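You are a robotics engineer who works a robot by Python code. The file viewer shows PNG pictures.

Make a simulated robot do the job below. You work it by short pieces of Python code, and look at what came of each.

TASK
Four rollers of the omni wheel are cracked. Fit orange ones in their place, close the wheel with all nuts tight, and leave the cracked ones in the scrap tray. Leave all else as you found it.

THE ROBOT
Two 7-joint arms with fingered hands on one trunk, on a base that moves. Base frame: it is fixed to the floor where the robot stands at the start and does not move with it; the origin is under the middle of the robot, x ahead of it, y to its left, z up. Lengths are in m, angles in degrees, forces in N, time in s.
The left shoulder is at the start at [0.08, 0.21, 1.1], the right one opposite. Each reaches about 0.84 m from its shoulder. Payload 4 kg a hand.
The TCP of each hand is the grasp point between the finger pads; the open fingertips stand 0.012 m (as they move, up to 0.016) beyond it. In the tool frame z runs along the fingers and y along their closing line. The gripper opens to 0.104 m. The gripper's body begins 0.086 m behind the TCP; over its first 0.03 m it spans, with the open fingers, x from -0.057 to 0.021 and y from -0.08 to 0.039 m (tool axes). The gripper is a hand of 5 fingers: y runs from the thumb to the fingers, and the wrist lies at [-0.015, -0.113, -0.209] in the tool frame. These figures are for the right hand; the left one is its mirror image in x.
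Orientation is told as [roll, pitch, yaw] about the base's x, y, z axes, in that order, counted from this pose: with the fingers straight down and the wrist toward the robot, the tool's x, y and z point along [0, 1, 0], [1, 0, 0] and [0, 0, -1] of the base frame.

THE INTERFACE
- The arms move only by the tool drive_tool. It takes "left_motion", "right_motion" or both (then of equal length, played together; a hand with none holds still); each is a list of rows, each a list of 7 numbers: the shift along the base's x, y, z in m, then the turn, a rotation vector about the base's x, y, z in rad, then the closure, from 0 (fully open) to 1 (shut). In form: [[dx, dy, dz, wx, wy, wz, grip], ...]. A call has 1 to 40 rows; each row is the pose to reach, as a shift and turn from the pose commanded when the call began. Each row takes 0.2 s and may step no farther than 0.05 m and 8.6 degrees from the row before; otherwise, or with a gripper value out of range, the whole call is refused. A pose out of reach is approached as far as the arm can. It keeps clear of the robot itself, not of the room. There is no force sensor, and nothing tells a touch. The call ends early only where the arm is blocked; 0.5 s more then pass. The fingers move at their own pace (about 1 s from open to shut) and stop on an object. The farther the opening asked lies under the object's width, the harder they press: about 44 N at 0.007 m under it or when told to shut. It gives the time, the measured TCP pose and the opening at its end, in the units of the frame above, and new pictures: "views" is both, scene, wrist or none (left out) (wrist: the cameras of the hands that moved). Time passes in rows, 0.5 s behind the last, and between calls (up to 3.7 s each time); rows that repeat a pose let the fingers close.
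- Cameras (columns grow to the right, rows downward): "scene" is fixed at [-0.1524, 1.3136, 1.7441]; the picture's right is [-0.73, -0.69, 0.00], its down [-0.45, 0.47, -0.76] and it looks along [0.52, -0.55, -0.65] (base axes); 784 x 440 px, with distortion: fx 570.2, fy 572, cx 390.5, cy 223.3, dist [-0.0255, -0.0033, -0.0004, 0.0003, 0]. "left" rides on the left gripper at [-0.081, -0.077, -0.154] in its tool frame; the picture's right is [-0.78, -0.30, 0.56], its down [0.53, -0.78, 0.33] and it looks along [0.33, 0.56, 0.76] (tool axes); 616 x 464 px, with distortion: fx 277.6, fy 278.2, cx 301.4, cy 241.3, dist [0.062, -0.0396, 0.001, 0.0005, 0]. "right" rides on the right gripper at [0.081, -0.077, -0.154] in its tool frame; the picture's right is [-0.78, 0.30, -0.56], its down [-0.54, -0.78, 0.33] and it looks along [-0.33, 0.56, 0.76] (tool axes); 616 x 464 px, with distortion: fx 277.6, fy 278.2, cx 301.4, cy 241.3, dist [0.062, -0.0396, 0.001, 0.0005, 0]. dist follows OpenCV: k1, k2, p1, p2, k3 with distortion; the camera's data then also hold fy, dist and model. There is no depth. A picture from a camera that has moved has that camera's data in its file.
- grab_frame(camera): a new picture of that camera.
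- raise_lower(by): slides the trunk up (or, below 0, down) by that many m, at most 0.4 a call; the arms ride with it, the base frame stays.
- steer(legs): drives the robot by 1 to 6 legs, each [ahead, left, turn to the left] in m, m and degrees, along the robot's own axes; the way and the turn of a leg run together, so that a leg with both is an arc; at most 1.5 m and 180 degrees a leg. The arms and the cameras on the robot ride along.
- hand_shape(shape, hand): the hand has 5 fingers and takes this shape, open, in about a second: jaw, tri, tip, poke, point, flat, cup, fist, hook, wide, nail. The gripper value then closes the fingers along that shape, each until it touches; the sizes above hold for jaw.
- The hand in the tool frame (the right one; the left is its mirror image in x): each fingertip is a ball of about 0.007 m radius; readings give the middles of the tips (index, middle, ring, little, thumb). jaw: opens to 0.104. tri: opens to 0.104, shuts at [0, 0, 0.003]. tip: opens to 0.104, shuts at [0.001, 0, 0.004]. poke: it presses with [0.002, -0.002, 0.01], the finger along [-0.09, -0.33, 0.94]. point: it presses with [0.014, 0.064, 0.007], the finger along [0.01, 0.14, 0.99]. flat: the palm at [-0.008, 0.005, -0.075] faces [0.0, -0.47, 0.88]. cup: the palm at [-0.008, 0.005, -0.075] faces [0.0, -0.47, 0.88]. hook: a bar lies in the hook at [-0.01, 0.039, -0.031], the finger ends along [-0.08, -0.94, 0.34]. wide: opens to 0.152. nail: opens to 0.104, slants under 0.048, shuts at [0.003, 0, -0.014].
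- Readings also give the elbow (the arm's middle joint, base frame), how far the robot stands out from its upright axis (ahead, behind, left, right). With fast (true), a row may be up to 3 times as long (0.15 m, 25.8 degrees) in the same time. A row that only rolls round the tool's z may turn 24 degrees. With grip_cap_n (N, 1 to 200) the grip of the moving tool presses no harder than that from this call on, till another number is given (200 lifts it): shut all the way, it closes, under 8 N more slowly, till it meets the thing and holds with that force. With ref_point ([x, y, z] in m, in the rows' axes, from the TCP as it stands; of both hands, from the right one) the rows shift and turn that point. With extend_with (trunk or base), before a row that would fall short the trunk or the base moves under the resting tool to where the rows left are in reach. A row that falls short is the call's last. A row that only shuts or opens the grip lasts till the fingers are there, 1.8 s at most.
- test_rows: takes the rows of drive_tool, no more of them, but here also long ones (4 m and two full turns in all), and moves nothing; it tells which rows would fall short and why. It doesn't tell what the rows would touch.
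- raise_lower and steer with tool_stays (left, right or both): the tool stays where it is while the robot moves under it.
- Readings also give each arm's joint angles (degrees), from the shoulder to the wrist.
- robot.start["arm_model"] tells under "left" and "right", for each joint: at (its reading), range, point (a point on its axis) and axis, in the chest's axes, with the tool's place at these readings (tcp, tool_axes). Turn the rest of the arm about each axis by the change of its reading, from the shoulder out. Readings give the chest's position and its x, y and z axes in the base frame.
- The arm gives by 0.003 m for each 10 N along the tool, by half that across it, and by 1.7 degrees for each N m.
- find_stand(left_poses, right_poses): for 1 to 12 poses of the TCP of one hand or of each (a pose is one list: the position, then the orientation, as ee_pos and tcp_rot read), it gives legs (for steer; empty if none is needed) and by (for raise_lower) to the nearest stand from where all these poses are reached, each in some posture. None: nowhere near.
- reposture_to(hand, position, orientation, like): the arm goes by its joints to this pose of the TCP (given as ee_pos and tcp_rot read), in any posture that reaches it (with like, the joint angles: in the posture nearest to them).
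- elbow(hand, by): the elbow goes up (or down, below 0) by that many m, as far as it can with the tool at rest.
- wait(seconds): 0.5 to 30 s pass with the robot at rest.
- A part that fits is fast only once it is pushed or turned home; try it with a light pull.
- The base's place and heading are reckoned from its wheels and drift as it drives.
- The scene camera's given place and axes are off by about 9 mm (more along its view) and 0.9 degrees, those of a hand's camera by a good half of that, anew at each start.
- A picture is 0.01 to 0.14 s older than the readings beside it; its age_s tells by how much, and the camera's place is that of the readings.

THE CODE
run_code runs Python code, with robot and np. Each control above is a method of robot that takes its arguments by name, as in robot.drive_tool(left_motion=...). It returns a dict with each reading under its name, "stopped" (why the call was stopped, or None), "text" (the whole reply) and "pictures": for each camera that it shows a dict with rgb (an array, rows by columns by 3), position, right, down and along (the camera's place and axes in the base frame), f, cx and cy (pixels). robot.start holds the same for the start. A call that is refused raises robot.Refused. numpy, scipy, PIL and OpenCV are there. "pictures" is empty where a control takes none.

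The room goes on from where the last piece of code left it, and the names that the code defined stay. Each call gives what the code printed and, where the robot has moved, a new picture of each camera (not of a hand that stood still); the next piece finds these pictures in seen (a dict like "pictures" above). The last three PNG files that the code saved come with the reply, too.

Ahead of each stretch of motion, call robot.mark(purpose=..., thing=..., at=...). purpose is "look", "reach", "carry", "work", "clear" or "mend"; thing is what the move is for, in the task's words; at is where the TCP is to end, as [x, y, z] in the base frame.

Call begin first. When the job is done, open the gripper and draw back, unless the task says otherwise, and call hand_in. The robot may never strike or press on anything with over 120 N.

Request:
begin()

```text
The code runs in /workdir/runs/start0.
time: 0.0
left_ee_pos: [0.3534, 0.4571, 1.1066]
left_tcp_rot: [0.0, 0.1, 0.0]
left_grip_width: 0.1037
left_shape: jaw
left_fingertips: [[-0.0064, 0.058, 0.0029], [0.0113, 0.0591, 0.0041], [0.0274, 0.0598, 0.0002], [0.0429, 0.0573, -0.0191], [-0.0006, -0.0578, 0.002]]
left_joint angles: [83.8, 83.8, -27.9, 95.6, 83.1, -115.3, 3.3]
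left_elbow: [0.1016, 0.5093, 1.0535]
right_ee_pos: [0.5484, 0.0578, 1.0989]
right_tcp_rot: [-0.1, -0.1, -0.1]
right_grip_width: 0.1036
right_shape: jaw
right_fingertips: [[0.0058, 0.058, 0.0027], [-0.0103, 0.0586, 0.0036], [-0.0274, 0.0589, -0.0001], [-0.0438, 0.0568, -0.0187], [0.0003, -0.0586, 0.002]]
right_joint angles: [-2.3, 104.3, -64.2, 66.3, 57.4, -103.4, 59.3]
right_elbow: [0.3729, -0.215, 1.1665]
trunk travel left (down, up): [-0.475, 0.365]
robot x, y, heading: [0.0012, -0.0014, -0.0]
stands out: [0.624, 0.27, 0.561, 0.286]
chest position: [0.0031, 0.0023, 1.1003]
chest axes: [[1.0, 0.0, -0.0024], [0.0, 1.0, -0.0016], [0.0024, 0.0016, 1.0]]
at 0 s; pictures: scene, right, left
```

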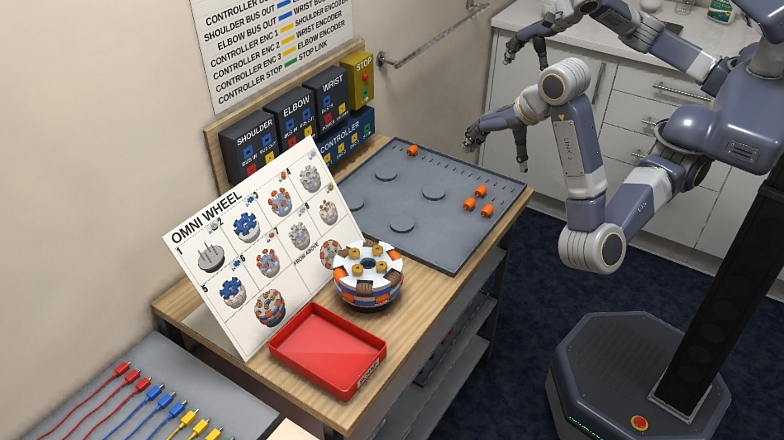

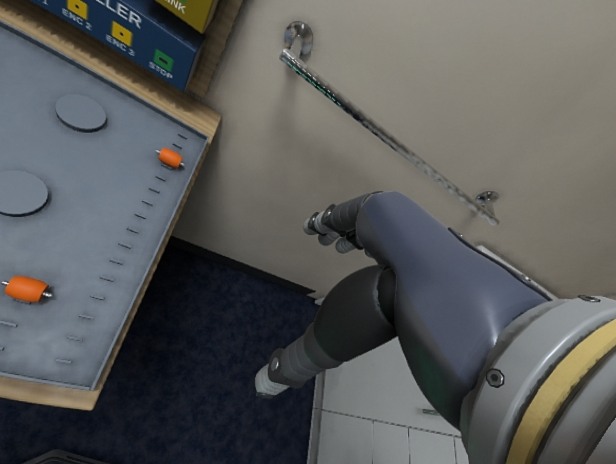

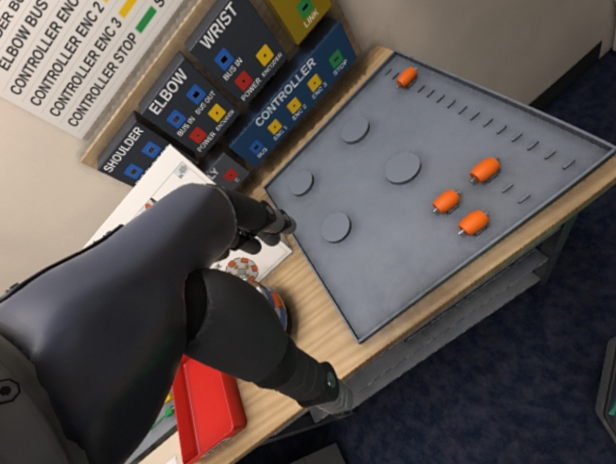

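```python
from PIL import Image
import cv2, json
print(robot.start.keys())
for k,v in robot.start['pictures'].items():
    print(k,{a:b for a,b in v.items() if a!='rgb'})
print(robot.start['arm_model'])
sc=robot.start['pictures']['scene']['rgb']
def crop(rgb,x0,y0,x1,y1,s,name):
    im=Image.fromarray(np.asarray(rgb,dtype=np.uint8)).crop((x0,y0,x1,y1)).resize((int((x1-x0)*s),int((y1-y0)*s)),Image.LANCZOS); im.save(name)
crop(sc,160,130,370,370,5,'a.png')
crop(sc,310,220,430,330,9,'b.png')
crop(sc,330,125,550,290,5,'c.png')
```

```text
dict_keys(['stopped', 'text', 'time', 'left_ee_pos', 'left_tcp_rot', 'left_grip_width', 'left_shape', 'left_fingertips', 'left_joint angles', 'left_elbow', 'right_ee_pos', 'right_tcp_rot', 'right_grip_width', 'right_shape', 'right_fingertips', 'right_joint angles', 'right_elbow', 'trunk travel left (down, up)', 'robot x, y, heading', 'stands out', 'chest position', 'chest axes', 'pictures', 'arm_model'])
scene {'position': array([-0.1524,  1.3136,  1.7441]), 'right': array([-0.7258, -0.6879,  0.    ]), 'down': array([-0.45  ,  0.4747, -0.7564]), 'along': array([ 0.5204, -0.549 , -0.6541]), 'f': 570.2, 'cx': 390.5, 'cy': 223.3, 'fy': 572.0, 'dist': array([-0.0255, -0.0033, -0.0004,  0.0003,  0.    ]), 'model': 'radial', 'age_s': 0.126}
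right {'position': array([0.472 , 0.1413, 1.2547]), 'right': array([ 0.2956, -0.7757,  0.5576]), 'down': array([-0.778 , -0.5342, -0.3307]), 'along': array([ 0.5544, -0.336 , -0.7614]), 'f': 277.6, 'cx': 301.4, 'cy': 241.3, 'fy': 278.2, 'dist': array([ 0.062 , -0.0396,  0.001 ,  0.0005,  0.    ]), 'model': 'radial', 'age_s': 0.123}
left {'position': array([0.277 , 0.376 , 1.2595]), 'right': array([-0.2965, -0.7781, -0.5538]), 'down': array([-0.7775,  0.5334, -0.3331]), 'along': array([ 0.5547,  0.3319, -0.763 ]), 'f': 277.6, 'cx': 301.4, 'cy': 241.3, 'fy': 278.2, 'dist': array([ 0.062 , -0.0396,  0.001 ,  0.0005,  0.    ]), 'model': 'radial', 'age_s': 0.122}
{'left': {'at': [83.85, 83.83, -27.9, 95.59, 83.08, -115.32, 3.31], 'range': [[-107.0, 107.0], [-66.0, 124.0], [-147.0, 147.0], [2.0, 147.0], [-164.0, 164.0], [-115.0, 115.0], [-172.0, 172.0]], 'point': [[0.0772, 0.2081, 0.0706], [0.0774, 0.2082, 0.0006], [0.087, 0.2972, -0.0089], [0.0999, 0.504, -0.0487], [0.1411, 0.4791, 0.0368], [0.2351, 0.4681, 0.2175], [0.2774, 0.4682, 0.1617]], 'axis': [[-0.0024, -0.0016, 1.0], [0.9942, -0.1072, 0.0022], [-0.1068, -0.9887, 0.1057], [0.8744, -0.144, -0.4633], [-0.4606, 0.0536, -0.886], [-0.0459, -0.9983, -0.0365], [-0.6043, -0.0014, 0.7968]], 'slides': [False, False, False, False, False, False, False], 'tcp': [0.3492, 0.4535, 0.0086], 'tool_axes': [[-0.0002, 1.0, 0.0016], [1.0, 0.0002, 0.0031], [0.0031, 0.0016, -1.0]]}, 'right': {'at': [-2.27, 104.32, -64.23, 66.32, 57.43, -103.37, 59.3], 'range': [[-107.0, 107.0], [-66.0, 124.0], [-147.0, 147.0], [2.0, 147.0], [-164.0, 164.0], [-115.0, 115.0], [-172.0, 172.0]], 'point': [[0.0772, -0.2119, 0.0699], [0.0774, -0.2118, -0.0001], [0.1645, -0.2084, 0.0224], [0.3705, -0.2183, 0.0664], [0.3763, -0.1317, 0.112], [0.4286, 0.0386, 0.2114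], [0.471, 0.0388, 0.1557]], 'axis': [[0.0024, 0.0016, -1.0], [0.0396, -0.9992, -0.0015], [0.9676, 0.0379, 0.2498], [-0.2075, -0.4447, 0.8713], [0.2566, 0.8348, 0.4871], [0.6839, -0.5129, 0.5188], [0.6052, 0.0016, -0.7961]], 'slides': [False, False, False, False, False, False, False], 'tcp': [0.543, 0.0541, 0.0027], 'tool_axes': [[0.0012, 1.0, 0.003], [1.0, -0.0013, 0.0042], [0.0042, 0.003, -1.0]]}}
at 0 s; pictures: a.png, b.png, c.png
```

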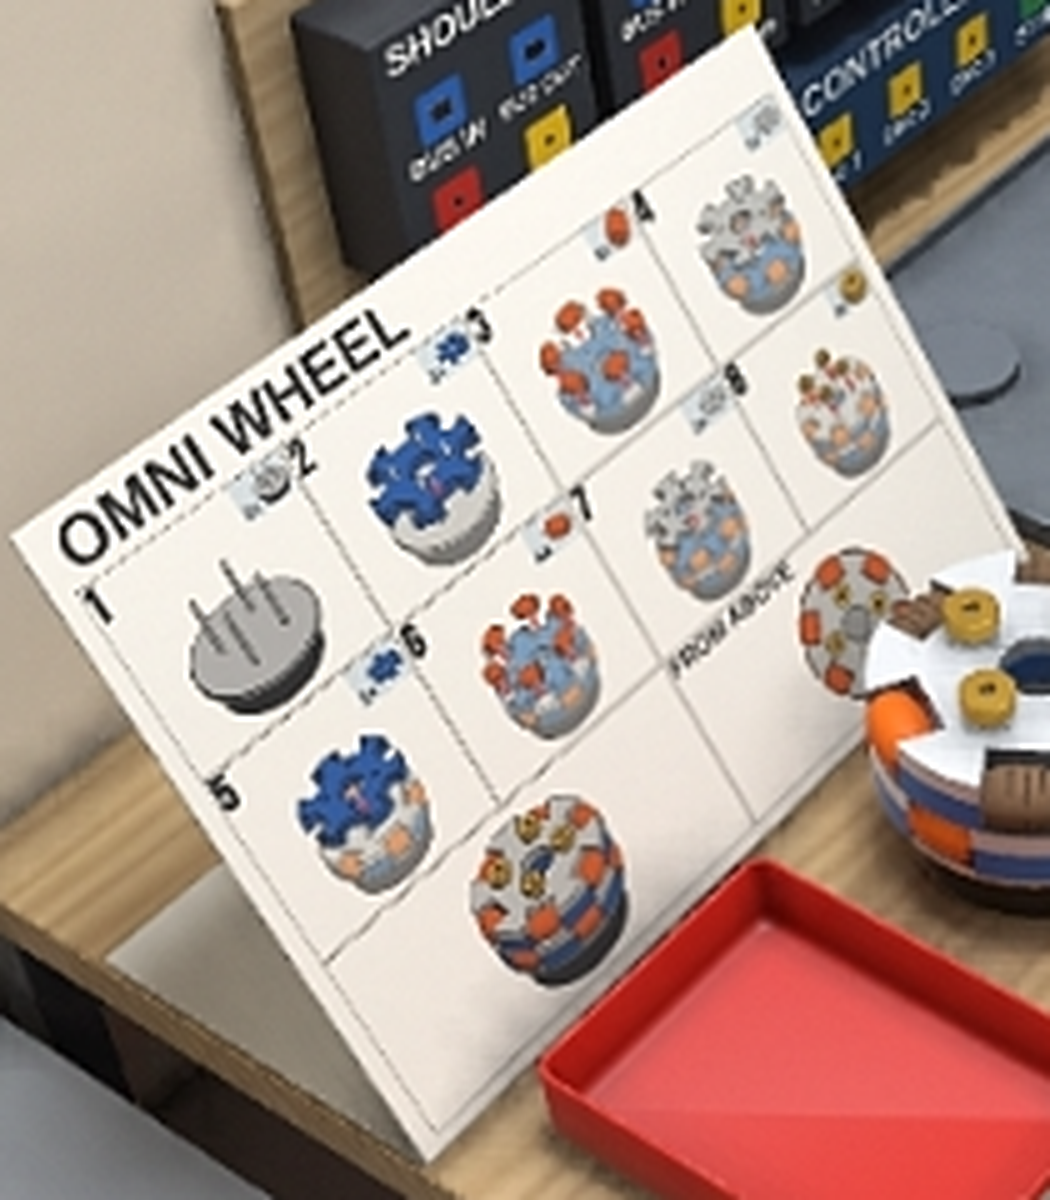

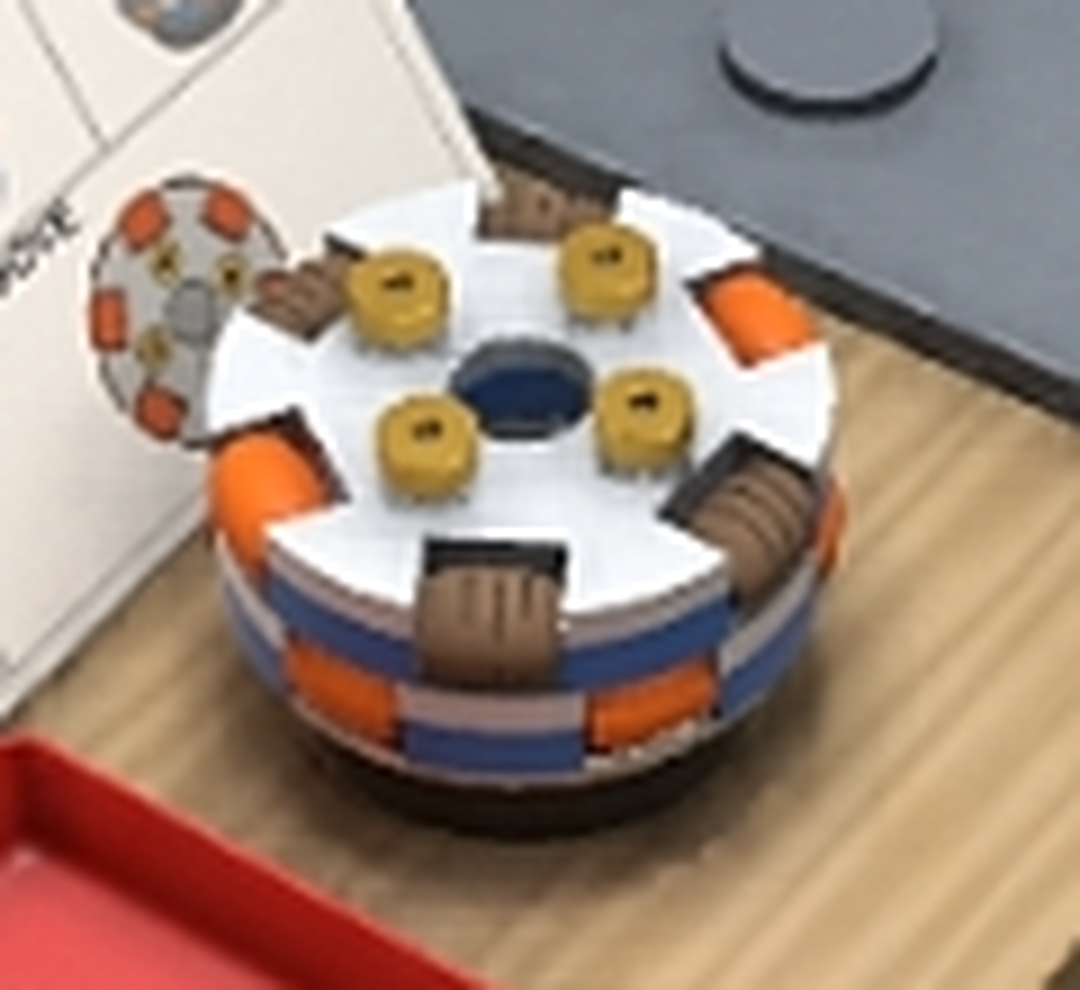

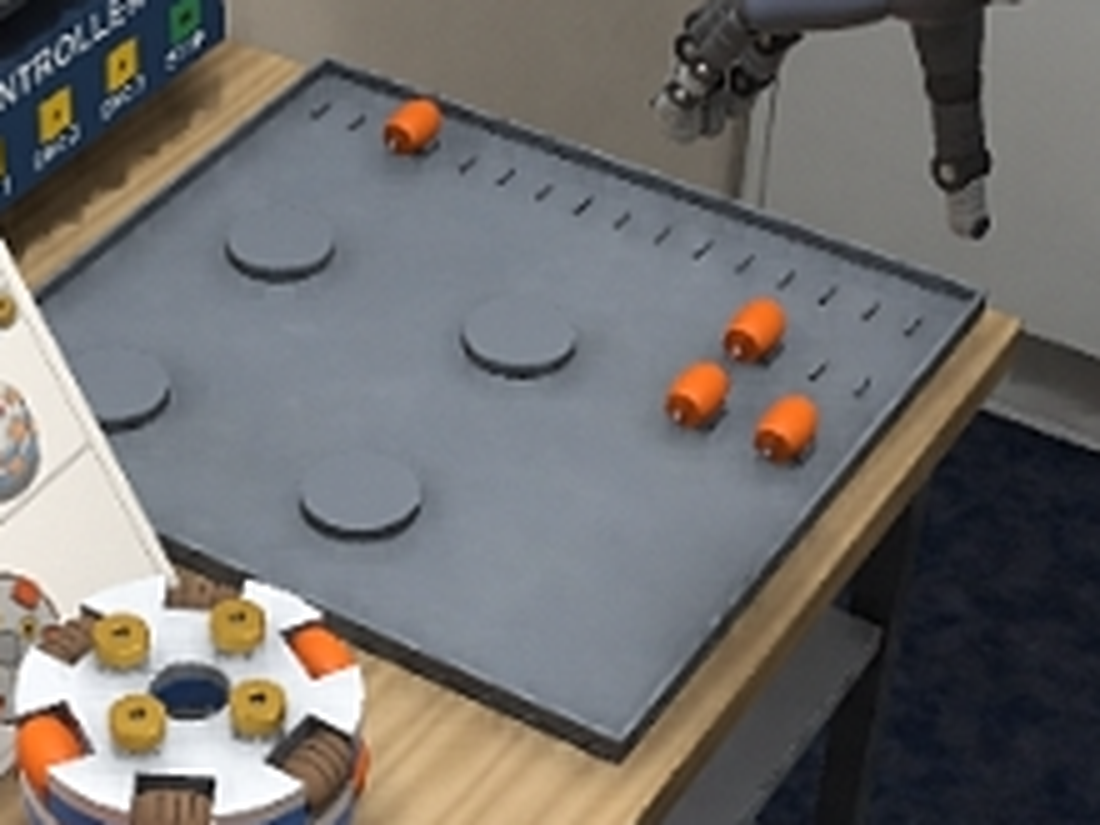

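```python
from scipy.spatial.transform import Rotation as Rot
from scipy.optimize import least_squares
np.set_printoptions(precision=4,suppress=True,linewidth=160)
def camK(c): return np.array([[c['f'],0,c['cx']],[0,c['fy'],c['cy']],[0,0,1.]])
def camR(c):
    M=np.array([c['right'],c['down'],c['along']]).T
    u,s,vt=np.linalg.svd(M); return u@vt
def ray(c,uv):
    p=cv2.undistortPointsIter(np.array(uv,float).reshape(1,1,2),camK(c),np.array(c['dist']),None,None,(3,50,1e-9)).ravel()
    d=camR(c)@np.array([p[0],p[1],1]); return np.array(c['position']),d/np.linalg.norm(d)
def proj(c,P):
    P=np.atleast_2d(P).astype(float); Q=(P-c['position'])@camR(c)
    uv,_=cv2.projectPoints(Q,np.zeros(3),np.zeros(3),camK(c),np.array(c['dist'],float)); return uv.reshape(-1,2)
def onz(c,uv,z):
    o,d=ray(c,uv); return o+d*(z-o[2])/d[2]
def tri(obs):
    A=np.zeros((3,3));b=np.zeros(3);rs=[ray(c,uv) for c,uv in obs]
    for o,d in rs:
        M=np.eye(3)-np.outer(d,d);A+=M;b+=M@o
    P=np.linalg.solve(A,b)
    return P,[round(float(np.linalg.norm(np.cross(P-o,d))),4) for o,d in rs]
S0,L0,R0=[robot.start['pictures'][k] for k in('scene','left','right')]
def sc5(x,y): return (330+x/5-.5,125+y/5-.5)
pts={'r1':[(S0,sc5(412,127)),(L0,(407,77)),(R0,(170,158))],
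'r2':[(S0,sc5(756,329)),(L0,(485,169)),(R0,(27,290))],
'r3':[(S0,sc5(697,395)),(L0,(446,201))],
'r4':[(S0,sc5(787,428)),(L0,(474,222))],
'p1':[(S0,sc5(280,240)),(L0,(355,129)),(R0,(81,111))],
'p2':[(S0,sc5(518,335)),(L0,(402,166))],
'p3':[(S0,sc5(360,492)),(L0,(336,226))],
'p4':[(S0,sc5(115,385)),(L0,(301,182))],
'c_far':[(S0,sc5(328,61)),(L0,(395,51)),(R0,(208,139))],
'c_nearR':[(S0,sc5(985,293)),(R0,(96,390))],
'c_nearL':[(S0,sc5(622,744)),(L0,(360,341))]}
for k,v in pts.items(): print(k,*tri(v))
crop(L0['rgb'],180,30,616,380,2.5,'a.png')
crop(R0['rgb'],0,50,260,420,3,'b.png')
```

```text
r1 [0.7888 0.2281 0.8036] [0.009, 0.0111, 0.0032]
r2 [0.5196 0.2464 0.8002] [0.0054, 0.0079, 0.0037]
r3 [0.5155 0.3078 0.7882] [0.0033, 0.0033]
r4 [0.4624 0.2971 0.7873] [0.0015, 0.0015]
p1 [0.7708 0.3623 0.7991] [0.0083, 0.0097, 0.0027]
p2 [0.6262 0.3271 0.7846] [0.0067, 0.0067]
p3 [0.5916 0.4927 0.7932] [0.0054, 0.0054]
p4 [0.7442 0.5207 0.7996] [0.0084, 0.0084]
c_far [0.8809 0.2043 0.7998] [0.01, 0.0118, 0.002]
c_nearR [0.4503 0.1229 0.7864] [0.001, 0.001]
c_nearL [0.3772 0.543  0.7937] [0.0013, 0.0013]
at 0 s; pictures: a.png, b.png
```

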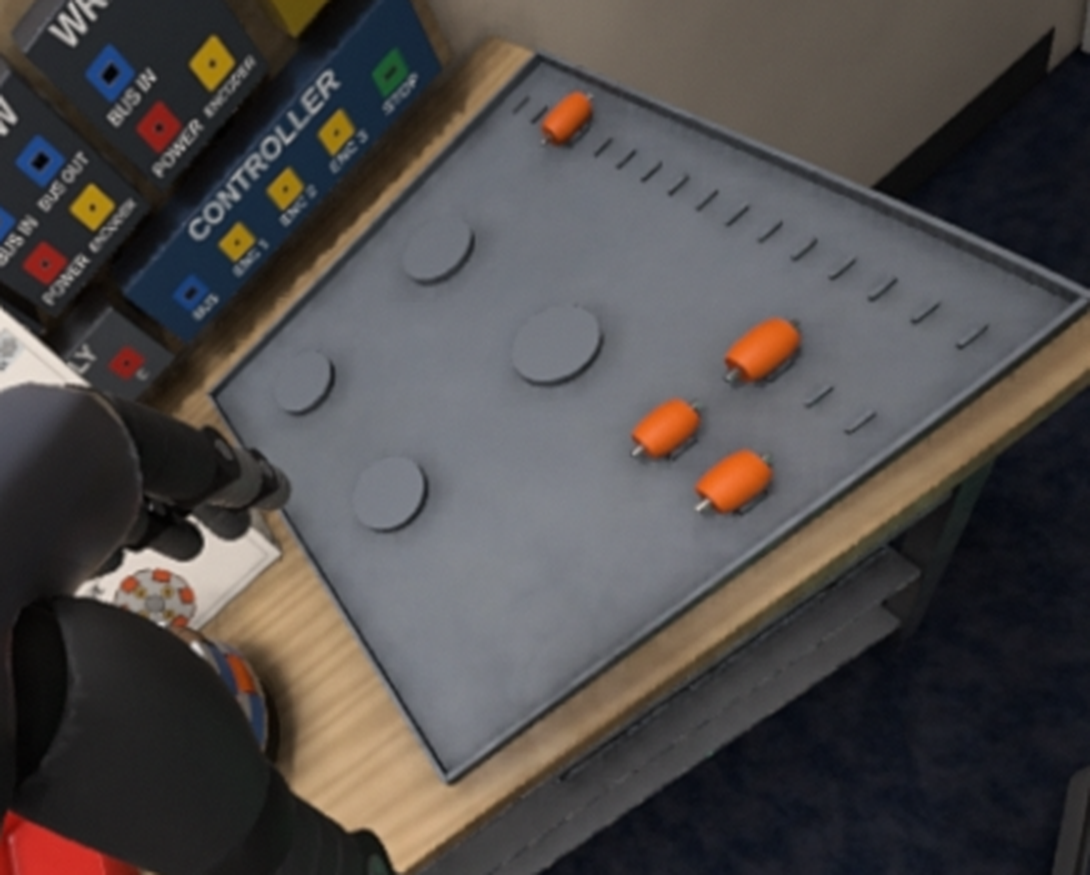

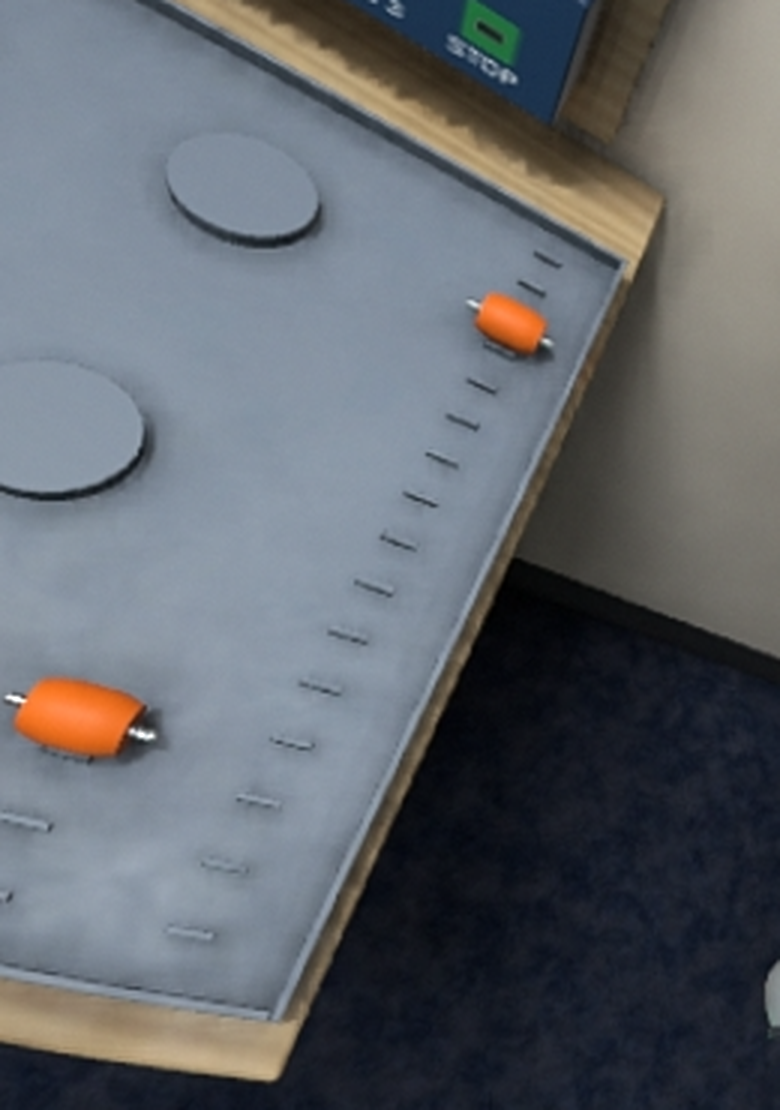

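```python
def sc9(x,y): return (310+x/9-.5,220+y/9-.5)
for z in (0.83,0.84,0.85,0.86):
    print(z,'centre',onz(S0,sc9(521,385),z),'L',onz(S0,sc9(208,385),z),'R',onz(S0,sc9(835,385),z))
    print('   nuts',[onz(S0,sc9(*p),z+0.012) for p in [(398,283),(607,255),(645,400),(428,430)]])
print('base bottom',onz(S0,sc9(520,835),0.78))
for n,p in dict(t1=(312,301),t2=(386,344),t3=(346,392),t4=(267,344)).items(): print(n,onz(S0,p,0.81))
for n,p in dict(s1=(245,362),s2=(364,241),tab1=(349,433),tab2=(534,189),tab3=(150,305)).items(): print(n,onz(S0,p,0.78))
for n,p in dict(s3=(162,237),s4=(310,135)).items(): print(n,onz(S0,p,0.95),onz(S0,p,1.0))
print(tri([(S0,(310,135)),(L0,(171,146))]))
crop(sc,140,200,560,440,3,'a.png')
import inspect
print([m for m in dir(robot) if not m.startswith('_')])
```

```text
0.83 centre [0.5201 0.6805 0.83  ] L [0.5774 0.7349 0.83  ] R [0.4625 0.6259 0.83  ]
   nuts [array([0.56  , 0.6845, 0.842 ]), array([0.5287, 0.6405, 0.842 ]), array([0.4851, 0.6713, 0.842 ]), array([0.5167, 0.7157, 0.842 ])]
0.84 centre [0.5127 0.6874 0.84  ] L [0.5694 0.7412 0.84  ] R [0.4558 0.6335 0.84  ]
   nuts [array([0.5521, 0.6915, 0.852 ]), array([0.5211, 0.6479, 0.852 ]), array([0.4781, 0.6784, 0.852 ]), array([0.5093, 0.7223, 0.852 ])]
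0.85 centre [0.5053 0.6943 0.85  ] L [0.5614 0.7476 0.85  ] R [0.4491 0.641  0.85  ]
   nuts [array([0.5442, 0.6984, 0.862 ]), array([0.5136, 0.6554, 0.862 ]), array([0.471 , 0.6855, 0.862 ]), array([0.5019, 0.7289, 0.862 ])]
0.86 centre [0.498  0.7013 0.86  ] L [0.5535 0.7539 0.86  ] R [0.4423 0.6485 0.86  ]
   nuts [array([0.5363, 0.7054, 0.872 ]), array([0.506 , 0.6629, 0.872 ]), array([0.4639, 0.6927, 0.872 ]), array([0.4945, 0.7355, 0.872 ])]
base bottom [0.447  0.7552 0.78  ]
t1 [0.5376 0.8328 0.81  ]
t2 [0.3423 0.8049 0.81  ]
t3 [0.3202 0.9361 0.81  ]
t4 [0.5162 0.9704 0.81  ]
s1 [0.5339 1.0177 0.78  ]
s2 [0.6163 0.5988 0.78  ]
tab1 [0.2692 0.9787 0.78  ]
tab2 [0.4249 0.1243 0.78  ]
tab3 [0.8127 1.0748 0.78  ]
s3 [0.7945 1.0058 0.95  ] [0.7349 1.0252 1.    ]
s4 [0.8712 0.5374 0.95  ] [0.8068 0.5863 1.    ]
(array([0.7473, 0.6324, 1.0565]), [0.0085, 0.0085])
['Refused', 'start']
at 0 s; pictures: a.png
```

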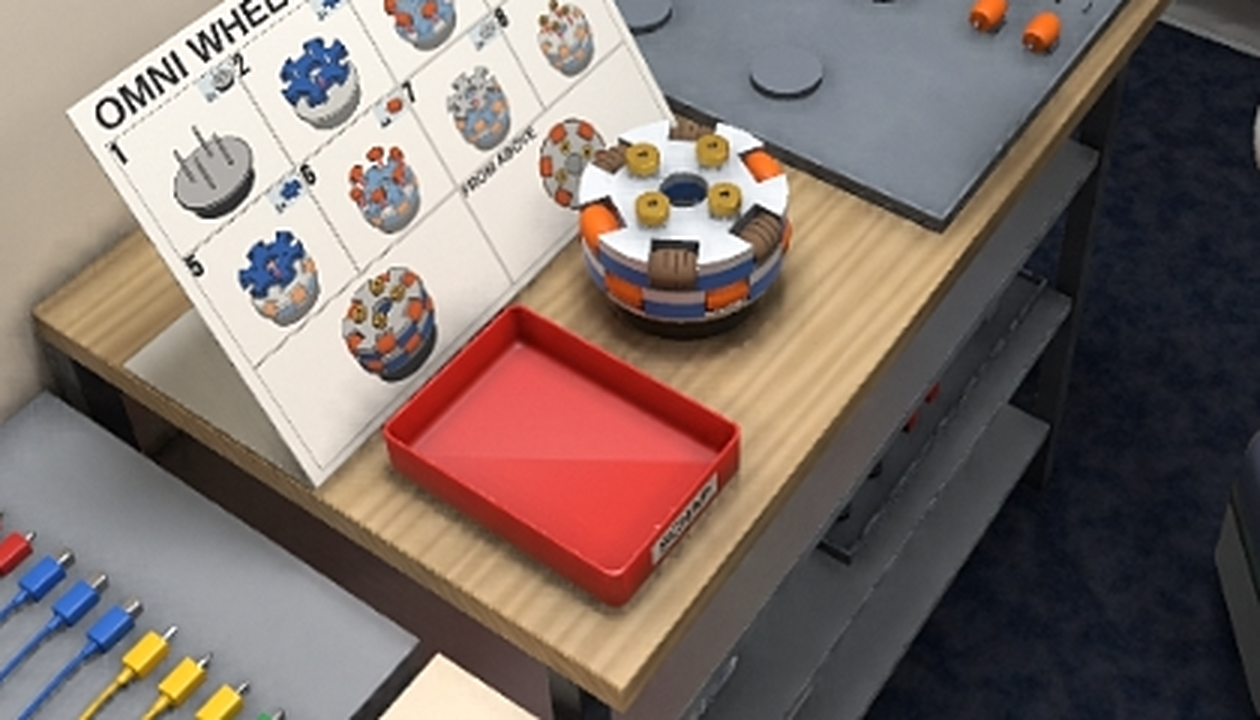

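```python
AM=robot.start['arm_model']
RD=np.array([[0,1,0],[1,0,0],[0,0,-1.]]).T
def Rtool(rpy): return Rot.from_euler('xyz',rpy,degrees=True).as_matrix()@RD
def rod(a,t):
    K=np.array([[0,-a[2],a[1]],[a[2],0,-a[0]],[-a[1],a[0],0]]);return np.eye(3)+np.sin(t)*K+(1-np.cos(t))*K@K
ARM={h:dict(at=np.array(m['at']),rng=np.array(m['range']),pt=np.array(m['point']),ax=np.array(m['axis'])/np.linalg.norm(m['axis'],axis=1)[:,None],tcp=np.array(m['tcp']),R=np.array(m['tool_axes']).T) for h,m in AM.items()}
def fk(h,q,full=False):
    m=ARM[h];R=np.eye(3);t=np.zeros(3);P=[];A=[]
    for i in range(7):
        P.append(R@m['pt'][i]+t);A.append(R@m['ax'][i])
        Ri=rod(m['ax'][i],np.radians(q[i]-m['at'][i]));t=R@(m['pt'][i]-Ri@m['pt'][i])+t;R=R@Ri
    p=R@m['tcp']+t
    return (p,R@m['R'],np.array(P),np.array(A)) if full else (p,R@m['R'])
def ik(h,p,R,q0,it=60,mar=3):
    m=ARM[h];lo=m['rng'][:,0]+mar;hi=m['rng'][:,1]-mar;q=np.clip(np.array(q0,float),lo,hi)
    for k in range(it):
        pp,RR,P,A=fk(h,q,True);E=R@RR.T
        w=Rot.from_matrix(E).as_rotvec();e=np.r_[p-pp,0.3*w]
        if np.linalg.norm(e)<5e-4: return q,True
        J=np.vstack([np.cross(A,pp-P).T,0.3*A.T]);fr=np.ones(7,bool)
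        for _ in range(3):
            Jf=J*fr;dq=np.degrees(Jf.T@np.linalg.solve(Jf@Jf.T+1e-4*np.eye(6),e))
            bad=((q<=lo+1e-6)&(dq<0))|((q>=hi-1e-6)&(dq>0))
            if not bad.any(): break
            fr&=~bad
        s=min(1,15/max(1e-9,abs(dq).max()));q=np.clip(q+s*dq,lo,hi)
    return q,False
import time
t0=time.time()
def yawrange(h,p,qs,y0=0):
    q,ok=ik(h,p,Rtool([0,0,y0]),qs,150)
    if not ok: return None
    out=[]
    for s in(-1,1):
        qq=q.copy();y=y0
        while abs(y-y0)<200:
            q2,ok=ik(h,p,Rtool([0,0,y+s*10]),qq,25)
            if not ok: break
            qq=q2;y+=s*10
        out.append(y)
    return tuple(out)
for dz in(-0.15,-0.25,-0.35,-0.45):
    print('dz',dz)
    for x in(0.35,0.45,0.55):
        print(x,[(y,yawrange('left',np.array([x,y,dz]),ARM['left']['at'])) for y in(0.0,0.15,0.3,0.45)])
print(time.time()-t0)
```

```text
dz -0.15
0.35 [(0.0, (-200, 70)), (0.15, (-200, 80)), (0.3, (-200, 120)), (0.45, (-160, 160))]
0.45 [(0.0, (-190, 110)), (0.15, (-200, 110)), (0.3, (-180, 140)), (0.45, (-120, 170))]
0.55 [(0.0, (-140, 90)), (0.15, (-140, 120)), (0.3, (-120, 140)), (0.45, (-80, 140))]
dz -0.25
0.35 [(0.0, (-200, 60)), (0.15, (-200, 70)), (0.3, (-200, 200)), (0.45, (-170, 160))]
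0.45 [(0.0, (-200, 110)), (0.15, (-200, 120)), (0.3, (-190, 140)), (0.45, (-150, 170))]
0.55 [(0.0, (-140, 110)), (0.15, (-160, 140)), (0.3, (-130, 160)), (0.45, (-80, 150))]
dz -0.35
0.35 [(0.0, (-200, 170)), (0.15, (-200, 120)), (0.3, (-200, 90)), (0.45, (-170, 200))]
0.45 [(0.0, (-200, 100)), (0.15, (-200, 190)), (0.3, (-190, 200)), (0.45, (-150, 200))]
0.55 [(0.0, (-130, 100)), (0.15, (-150, 150)), (0.3, (-120, 160)), (0.45, (-70, 140))]
dz -0.45
0.35 [(0.0, (-200, 120)), (0.15, (-200, 120)), (0.3, (-200, 100)), (0.45, (-160, 200))]
0.45 [(0.0, (-200, 140)), (0.15, (-200, 70)), (0.3, (-180, 40)), (0.45, (-110, 190))]
0.55 [(0.0, (-110, 80)), (0.15, (-120, 120)), (0.3, (-100, 130)), (0.45, (-50, 120))]
3.32566499710083
at 0 s; pictures: none, as the robot has not moved
```

```python
for z in(0.1,0.2,0.3):
    print(z,[onz(S0,p,z)[:2] for p in [(553,352),(585,313),(650,312),(548,385),(600,425),(725,385)]])
def tochest(p,b,tz):
    c,s=np.cos(np.radians(b[2])),np.sin(np.radians(b[2]));d=np.array(p)-[b[0],b[1],tz]
    return np.array([c*d[0]+s*d[1],-s*d[0]+c*d[1],d[2]])
for b in [(0.04,0.2,0),(0.03,0.25,0),(0.03,0.3,-10),(0.03,0.3,0)]:
  for tz in(1.1,1.17):
    print(b,tz)
    for n,p in dict(wheel=(0.49,0.70,0.875),far=(0.55,0.70,0.85),tray=(0.44,0.87,0.81),r4=(0.46,0.3,0.8)).items():
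        r=yawrange('left',tochest(p,b,tz),ARM['left']['at']); print('  ',n,None if r is None else np.array(r)+b[2],end='')
    print('  r1',[ (pt,ik('left',tochest((0.79,0.23,0.80),b,tz),Rtool([0,pt,10-b[2]]),ARM['left']['at'],200)[1]) for pt in(0,-10,-20,-30)])
P=[[0.49,0.70,0.875,0,0,60],[0.49,0.70,0.875,0,0,-60],[0.79,0.23,0.80,0,0,10],[0.44,0.87,0.81,0,0,10],[0.46,0.3,0.8,0,0,10]]
print(robot.find_stand(left_poses=P)['text'])
```

```text
0.1 [array([0.2686, 0.0411]), array([ 0.2752, -0.1956]), array([ 0.0986, -0.3681]), array([0.2096, 0.1688]), array([0.0116, 0.1825]), array([-0.2262, -0.2376])]
0.2 [array([0.243 , 0.1185]), array([ 0.2492, -0.1038]), array([ 0.0833, -0.2658]), array([0.1876, 0.2385]), array([0.0016, 0.2513]), array([-0.2217, -0.1432])]
0.3 [array([0.2174, 0.1959]), array([ 0.2232, -0.012 ]), array([ 0.068 , -0.1635]), array([0.1656, 0.3081]), array([-0.0084,  0.3201]), array([-0.2172, -0.0489])]
(0.04, 0.2, 0) 1.1
   wheel [-110  180]   far [-80 160]   tray [-30 160]   r4 [-200   90]  r1 [(0, True), (-10, True), (-20, True), (-30, True)]
(0.04, 0.2, 0) 1.17
   wheel [-120  200]   far [-70 160]   tray [-20 150]   r4 [-200  180]  r1 [(0, False), (-10, True), (-20, True), (-30, True)]
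(0.03, 0.25, 0) 1.1
   wheel [-140  180]   far [-100  160]   tray [-60 170]   r4 [-200   90]  r1 [(0, False), (-10, True), (-20, True), (-30, True)]
(0.03, 0.25, 0) 1.17
   wheel [-150  200]   far [-90 160]   tray [-50 160]   r4 [-200  170]  r1 [(0, False), (-10, False), (-20, False), (-30, True)]
(0.03, 0.3, -10) 1.1
   wheel [-170  160]   far [-150  170]   tray [-100  190]   r4 [-210   80]  r1 [(0, False), (-10, True), (-20, True), (-30, True)]
(0.03, 0.3, -10) 1.17
   wheel [-170  190]   far [-150  190]   tray [-80 190]   r4 [-210  170]  r1 [(0, False), (-10, True), (-20, True), (-30, True)]
(0.03, 0.3, 0) 1.1
   wheel [-160  170]   far [-120  170]   tray [-90 200]   r4 [-200  100]  r1 [(0, False), (-10, False), (-20, False), (-30, True)]
(0.03, 0.3, 0) 1.17
   wheel [-160  200]   far [-120  180]   tray [-80 190]   r4 [-200   90]  r1 [(0, False), (-10, False), (-20, False), (-30, False)]
legs: [[0.15, 0.225, 0.0]]
by: 0.0
at 0 s; pictures: scene
```

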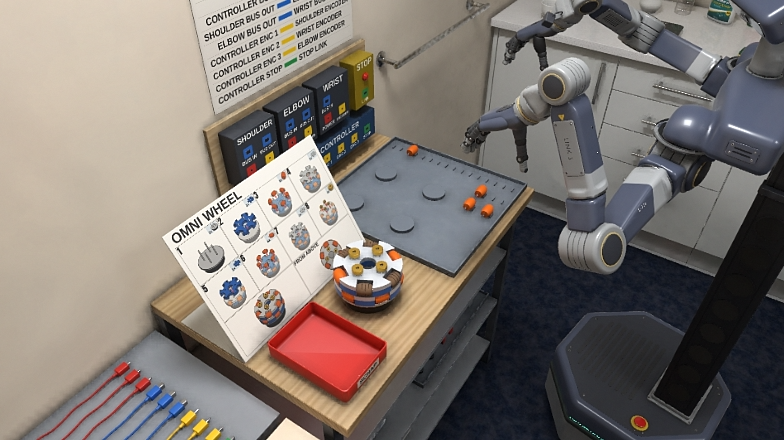

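```python
robot.mark(purpose='reach',thing='nuts of the omni wheel',at=[0.413,0.677,1.107])
r=robot.steer(legs=[[0.06,0.22,0]])
print(r['text'])
LAST=r
```

```text
time: 2.4
left_ee_pos: [0.4132, 0.6775, 1.1046]
left_tcp_rot: [-0.1, 0.2, 0.1]
left_grip_width: 0.1037
left_shape: jaw
left_fingertips: [[-0.0064, 0.058, 0.0029], [0.0113, 0.0591, 0.0041], [0.0274, 0.0598, 0.0002], [0.0429, 0.0573, -0.0191], [-0.0006, -0.0578, 0.002]]
left_joint angles: [83.8, 83.9, -27.9, 95.6, 83.2, -115.4, 3.4]
left_elbow: [0.1601, 0.7257, 1.0501]
right_ee_pos: [0.6074, 0.2791, 1.1007]
right_tcp_rot: [-0.2, 0.0, 0.0]
right_grip_width: 0.1036
right_shape: jaw
right_fingertips: [[0.0058, 0.058, 0.0027], [-0.0103, 0.0586, 0.0036], [-0.0274, 0.0589, -0.0001], [-0.0438, 0.0568, -0.0187], [0.0003, -0.0586, 0.002]]
right_joint angles: [-2.3, 104.4, -64.2, 66.3, 57.5, -103.5, 59.2]
right_elbow: [0.4311, 0.0056, 1.1662]
trunk travel left (down, up): [-0.475, 0.365]
robot x, y, heading: [0.0605, 0.219, 0.1]
stands out: [0.624, 0.27, 0.561, 0.287]
chest position: [0.0623, 0.2226, 1.0998]
chest axes: [[1.0, 0.0017, -0.0023], [-0.0017, 1.0, -0.0014], [0.0023, 0.0014, 1.0]]
at 2 s; pictures: scene, right, left
```

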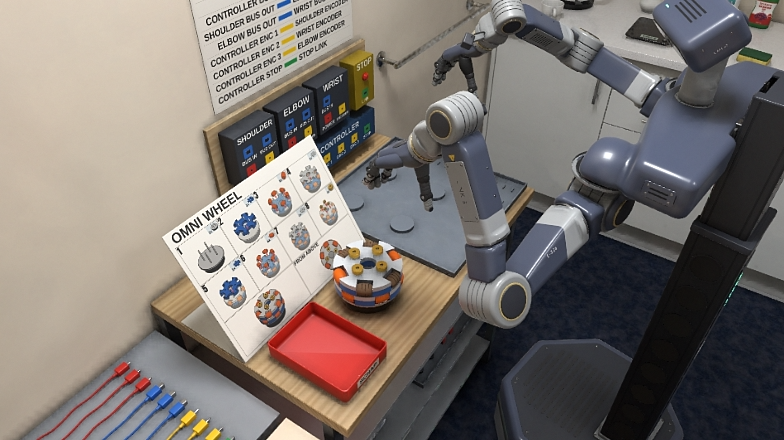

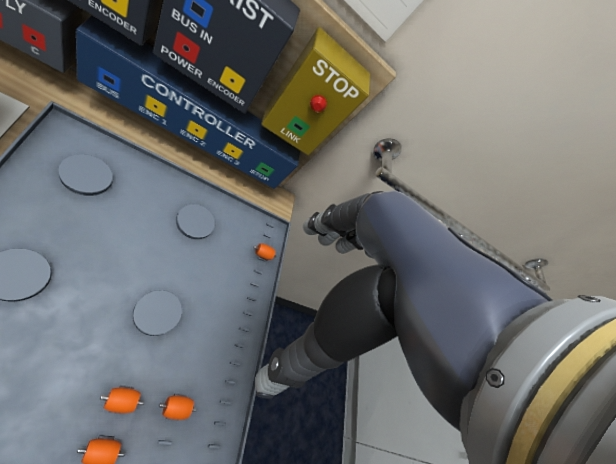

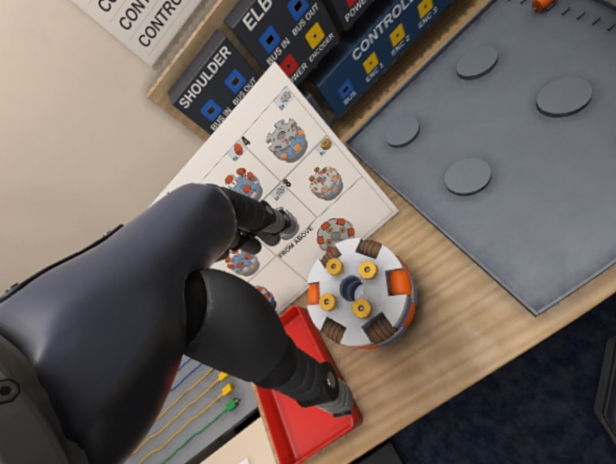

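```python
import pickle
L1,R1,S1=seen['left'],seen['right'],seen['scene']
print({a:b for a,b in L1.items() if a!='rgb'}, repr(L1['position'][0]), LAST['left_ee_pos'],LAST['left_tcp_rot'])
crop(L1['rgb'],290,220,440,370,7,'a.png')
crop(L1['rgb'],200,60,410,280,5,'b.png')
crop(R1['rgb'],60,360,250,464,6,'c.png')
nl=[(334,266),(367.5,270),(361.5,308),(327.5,301)]
ns=[(398,283),(607,255),(645,400),(428,430)]
for a,b in zip(nl,ns): print(tri([(L1,a),(S0,sc9(*b))]))
g=robot.grab_frame(camera='left'); print(g.keys()); print(g['text']); print({a:b for a,b in g['pictures']['left'].items() if a!='rgb'})
print(np.abs(g['pictures']['left']['rgb'].astype(int)-L1['rgb']).mean())
```

```text
{'position': array([0.337 , 0.5968, 1.2602]), 'right': array([-0.295 , -0.7781, -0.5544]), 'down': array([-0.7793,  0.5317, -0.3317]), 'along': array([ 0.5529,  0.3342, -0.7633]), 'f': 277.6, 'cx': 301.4, 'cy': 241.3, 'fy': 278.2, 'dist': array([ 0.062 , -0.0396,  0.001 ,  0.0005,  0.    ]), 'model': 'radial', 'age_s': 0.123} np.float64(0.337) [0.4132, 0.6775, 1.1046] [-0.1, 0.2, 0.1]
(array([0.5249, 0.7194, 0.8929]), [0.0041, 0.0041])
(array([0.4945, 0.677 , 0.8911]), [0.0025, 0.0025])
(array([0.4511, 0.7079, 0.8933]), [0.0019, 0.0019])
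(array([0.4818, 0.7502, 0.8943]), [0.0032, 0.0032])
dict_keys(['stopped', 'text', 'taken', 'pictures'])
taken
{'position': array([0.337 , 0.5968, 1.2602]), 'right': array([-0.295 , -0.7781, -0.5544]), 'down': array([-0.7793,  0.5317, -0.3317]), 'along': array([ 0.5529,  0.3342, -0.7633]), 'f': 277.6, 'cx': 301.4, 'cy': 241.3, 'fy': 278.2, 'dist': array([ 0.062 , -0.0396,  0.001 ,  0.0005,  0.    ]), 'model': 'radial', 'age_s': 0.123}
2.7982826261382296
at 2 s; pictures: a.png, b.png, c.png
```

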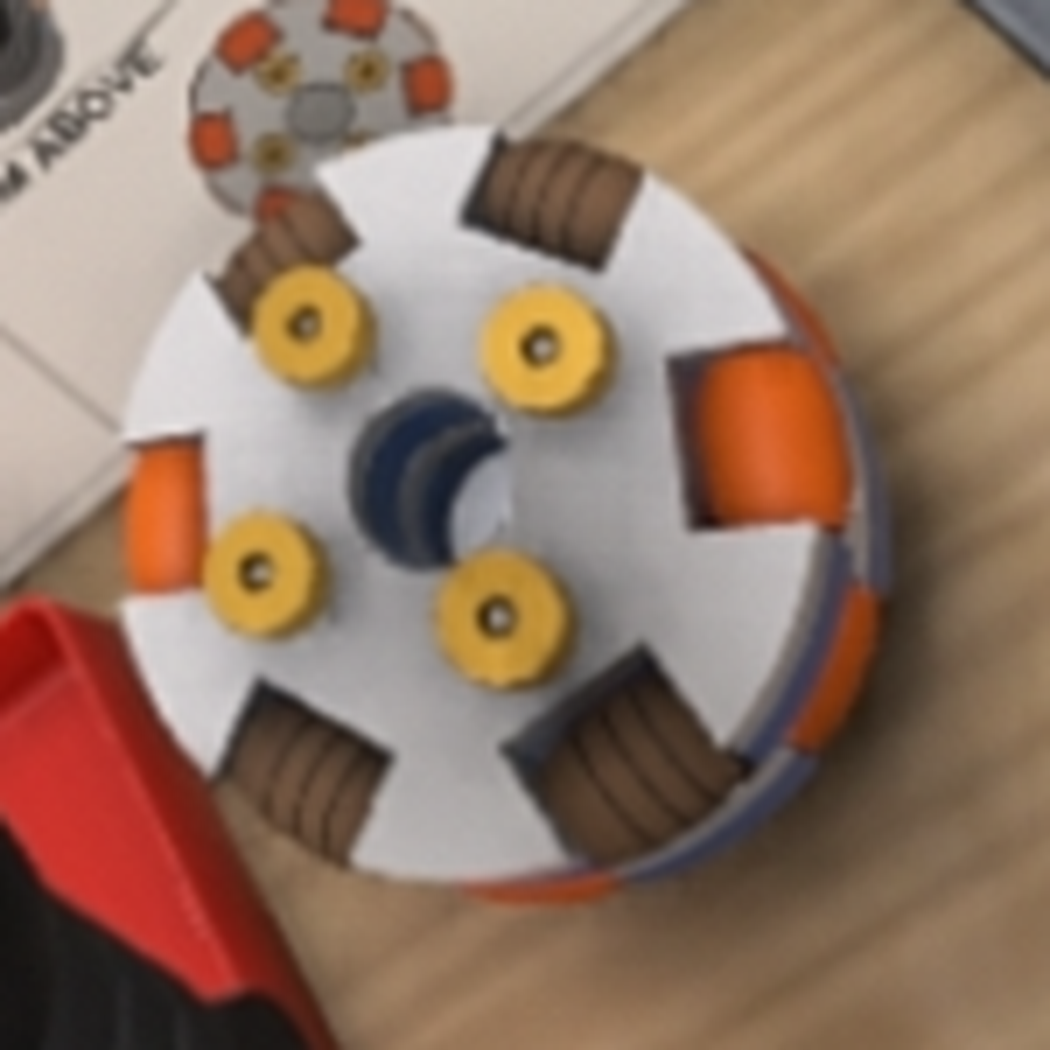

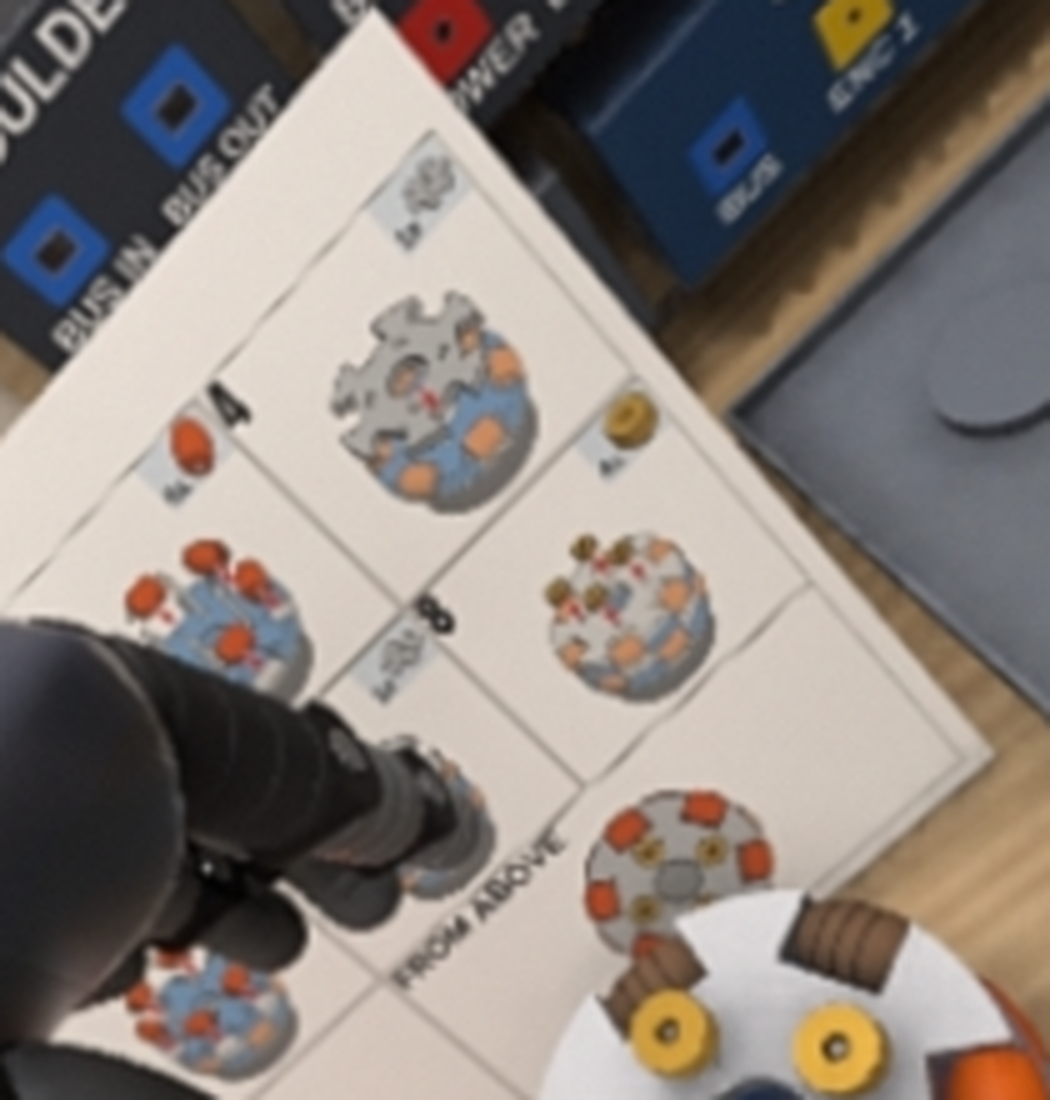

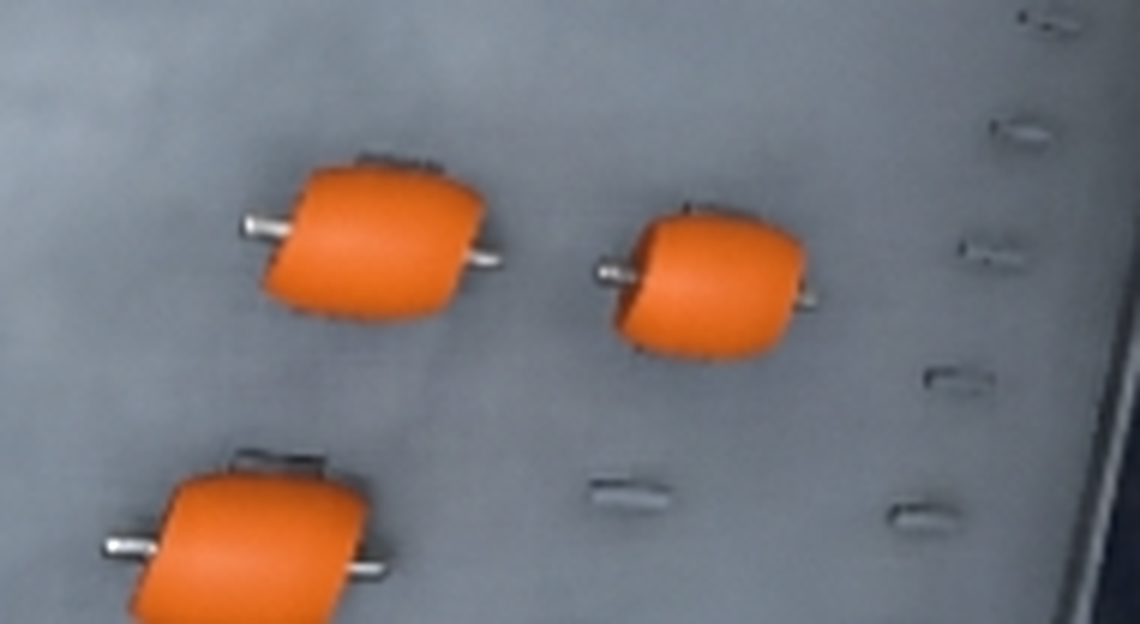

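```python
H='left'
CMD={}
def pose(r=None,h='left'):
    r=r or LAST; return np.array(r[h+'_ee_pos'],float),Rtool(r[h+'_tcp_rot'])
def rpy(R): return Rot.from_matrix(R@RD.T).as_euler('xyz',degrees=True)
def show(r=None):
    r=r or LAST
    print('t',r['time'],'pos',r['left_ee_pos'],'rot',r['left_tcp_rot'],'w',r['left_grip_width'],'q',r['left_joint angles'],'elb',r['left_elbow'],'stop',r['stopped'])
robot.mark(purpose='reach',thing='first nut',at=[0.451,0.708,0.888])
LAST=robot.hand_shape(shape='tri',hand='left'); print(LAST['text'])
def rows_test(ps,g=0.5):
    p0,R0_=pose()
    return [list(np.array(p)-p0)+list(Rot.from_matrix(Rtool(e)@R0_.T).as_rotvec())+[g] for p,e in ps]
n=[0.451,0.708,0.888]
ps=[([0.44,0.70,1.0],[0,0,-30]),([0.451,0.708,0.93],[0,0,-60])]+[(n,[0,0,y]) for y in range(-60,161,20)]
print(robot.test_rows(left_motion=rows_test(ps))['text'])
```

```text
time: 3.3
left_ee_pos: [0.4133, 0.6778, 1.1045]
left_tcp_rot: [0.0, 0.1, 0.1]
left_grip_width: 0.1022
left_shape: tri
left_fingertips: [[-0.0092, 0.0581, 0.0036], [0.009, 0.059, 0.0031], [0.0262, -0.0073, -0.051], [0.0371, -0.0091, -0.0559], [-0.0006, -0.0578, 0.002]]
left_joint angles: [83.8, 83.9, -27.9, 95.6, 83.1, -115.4, 3.4]
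left_elbow: [0.1601, 0.7257, 1.0501]
right_ee_pos: [0.6074, 0.2794, 1.1007]
right_tcp_rot: [-0.2, 0.0, 0.0]
right_grip_width: 0.1036
right_shape: jaw
right_fingertips: [[0.0058, 0.058, 0.0027], [-0.0103, 0.0586, 0.0036], [-0.0274, 0.0589, -0.0001], [-0.0438, 0.0568, -0.0187], [0.0003, -0.0586, 0.002]]
right_joint angles: [-2.3, 104.4, -64.2, 66.3, 57.5, -103.5, 59.2]
right_elbow: [0.4311, 0.0056, 1.1662]
trunk travel left (down, up): [-0.475, 0.365]
robot x, y, heading: [0.0605, 0.219, 0.1]
stands out: [0.624, 0.27, 0.561, 0.286]
chest position: [0.0622, 0.2228, 1.0998]
chest axes: [[1.0, 0.0015, -0.0023], [-0.0015, 1.0, -0.0016], [0.0023, 0.0016, 1.0]]
every row is in reach
left fingertips at the last pose, as now bent (base frame): [[0.398, 0.736, 0.887], [0.391, 0.719, 0.886], [0.447, 0.681, 0.941], [0.445, 0.67, 0.946], [0.505, 0.687, 0.888]]
at 3 s; pictures: scene
```

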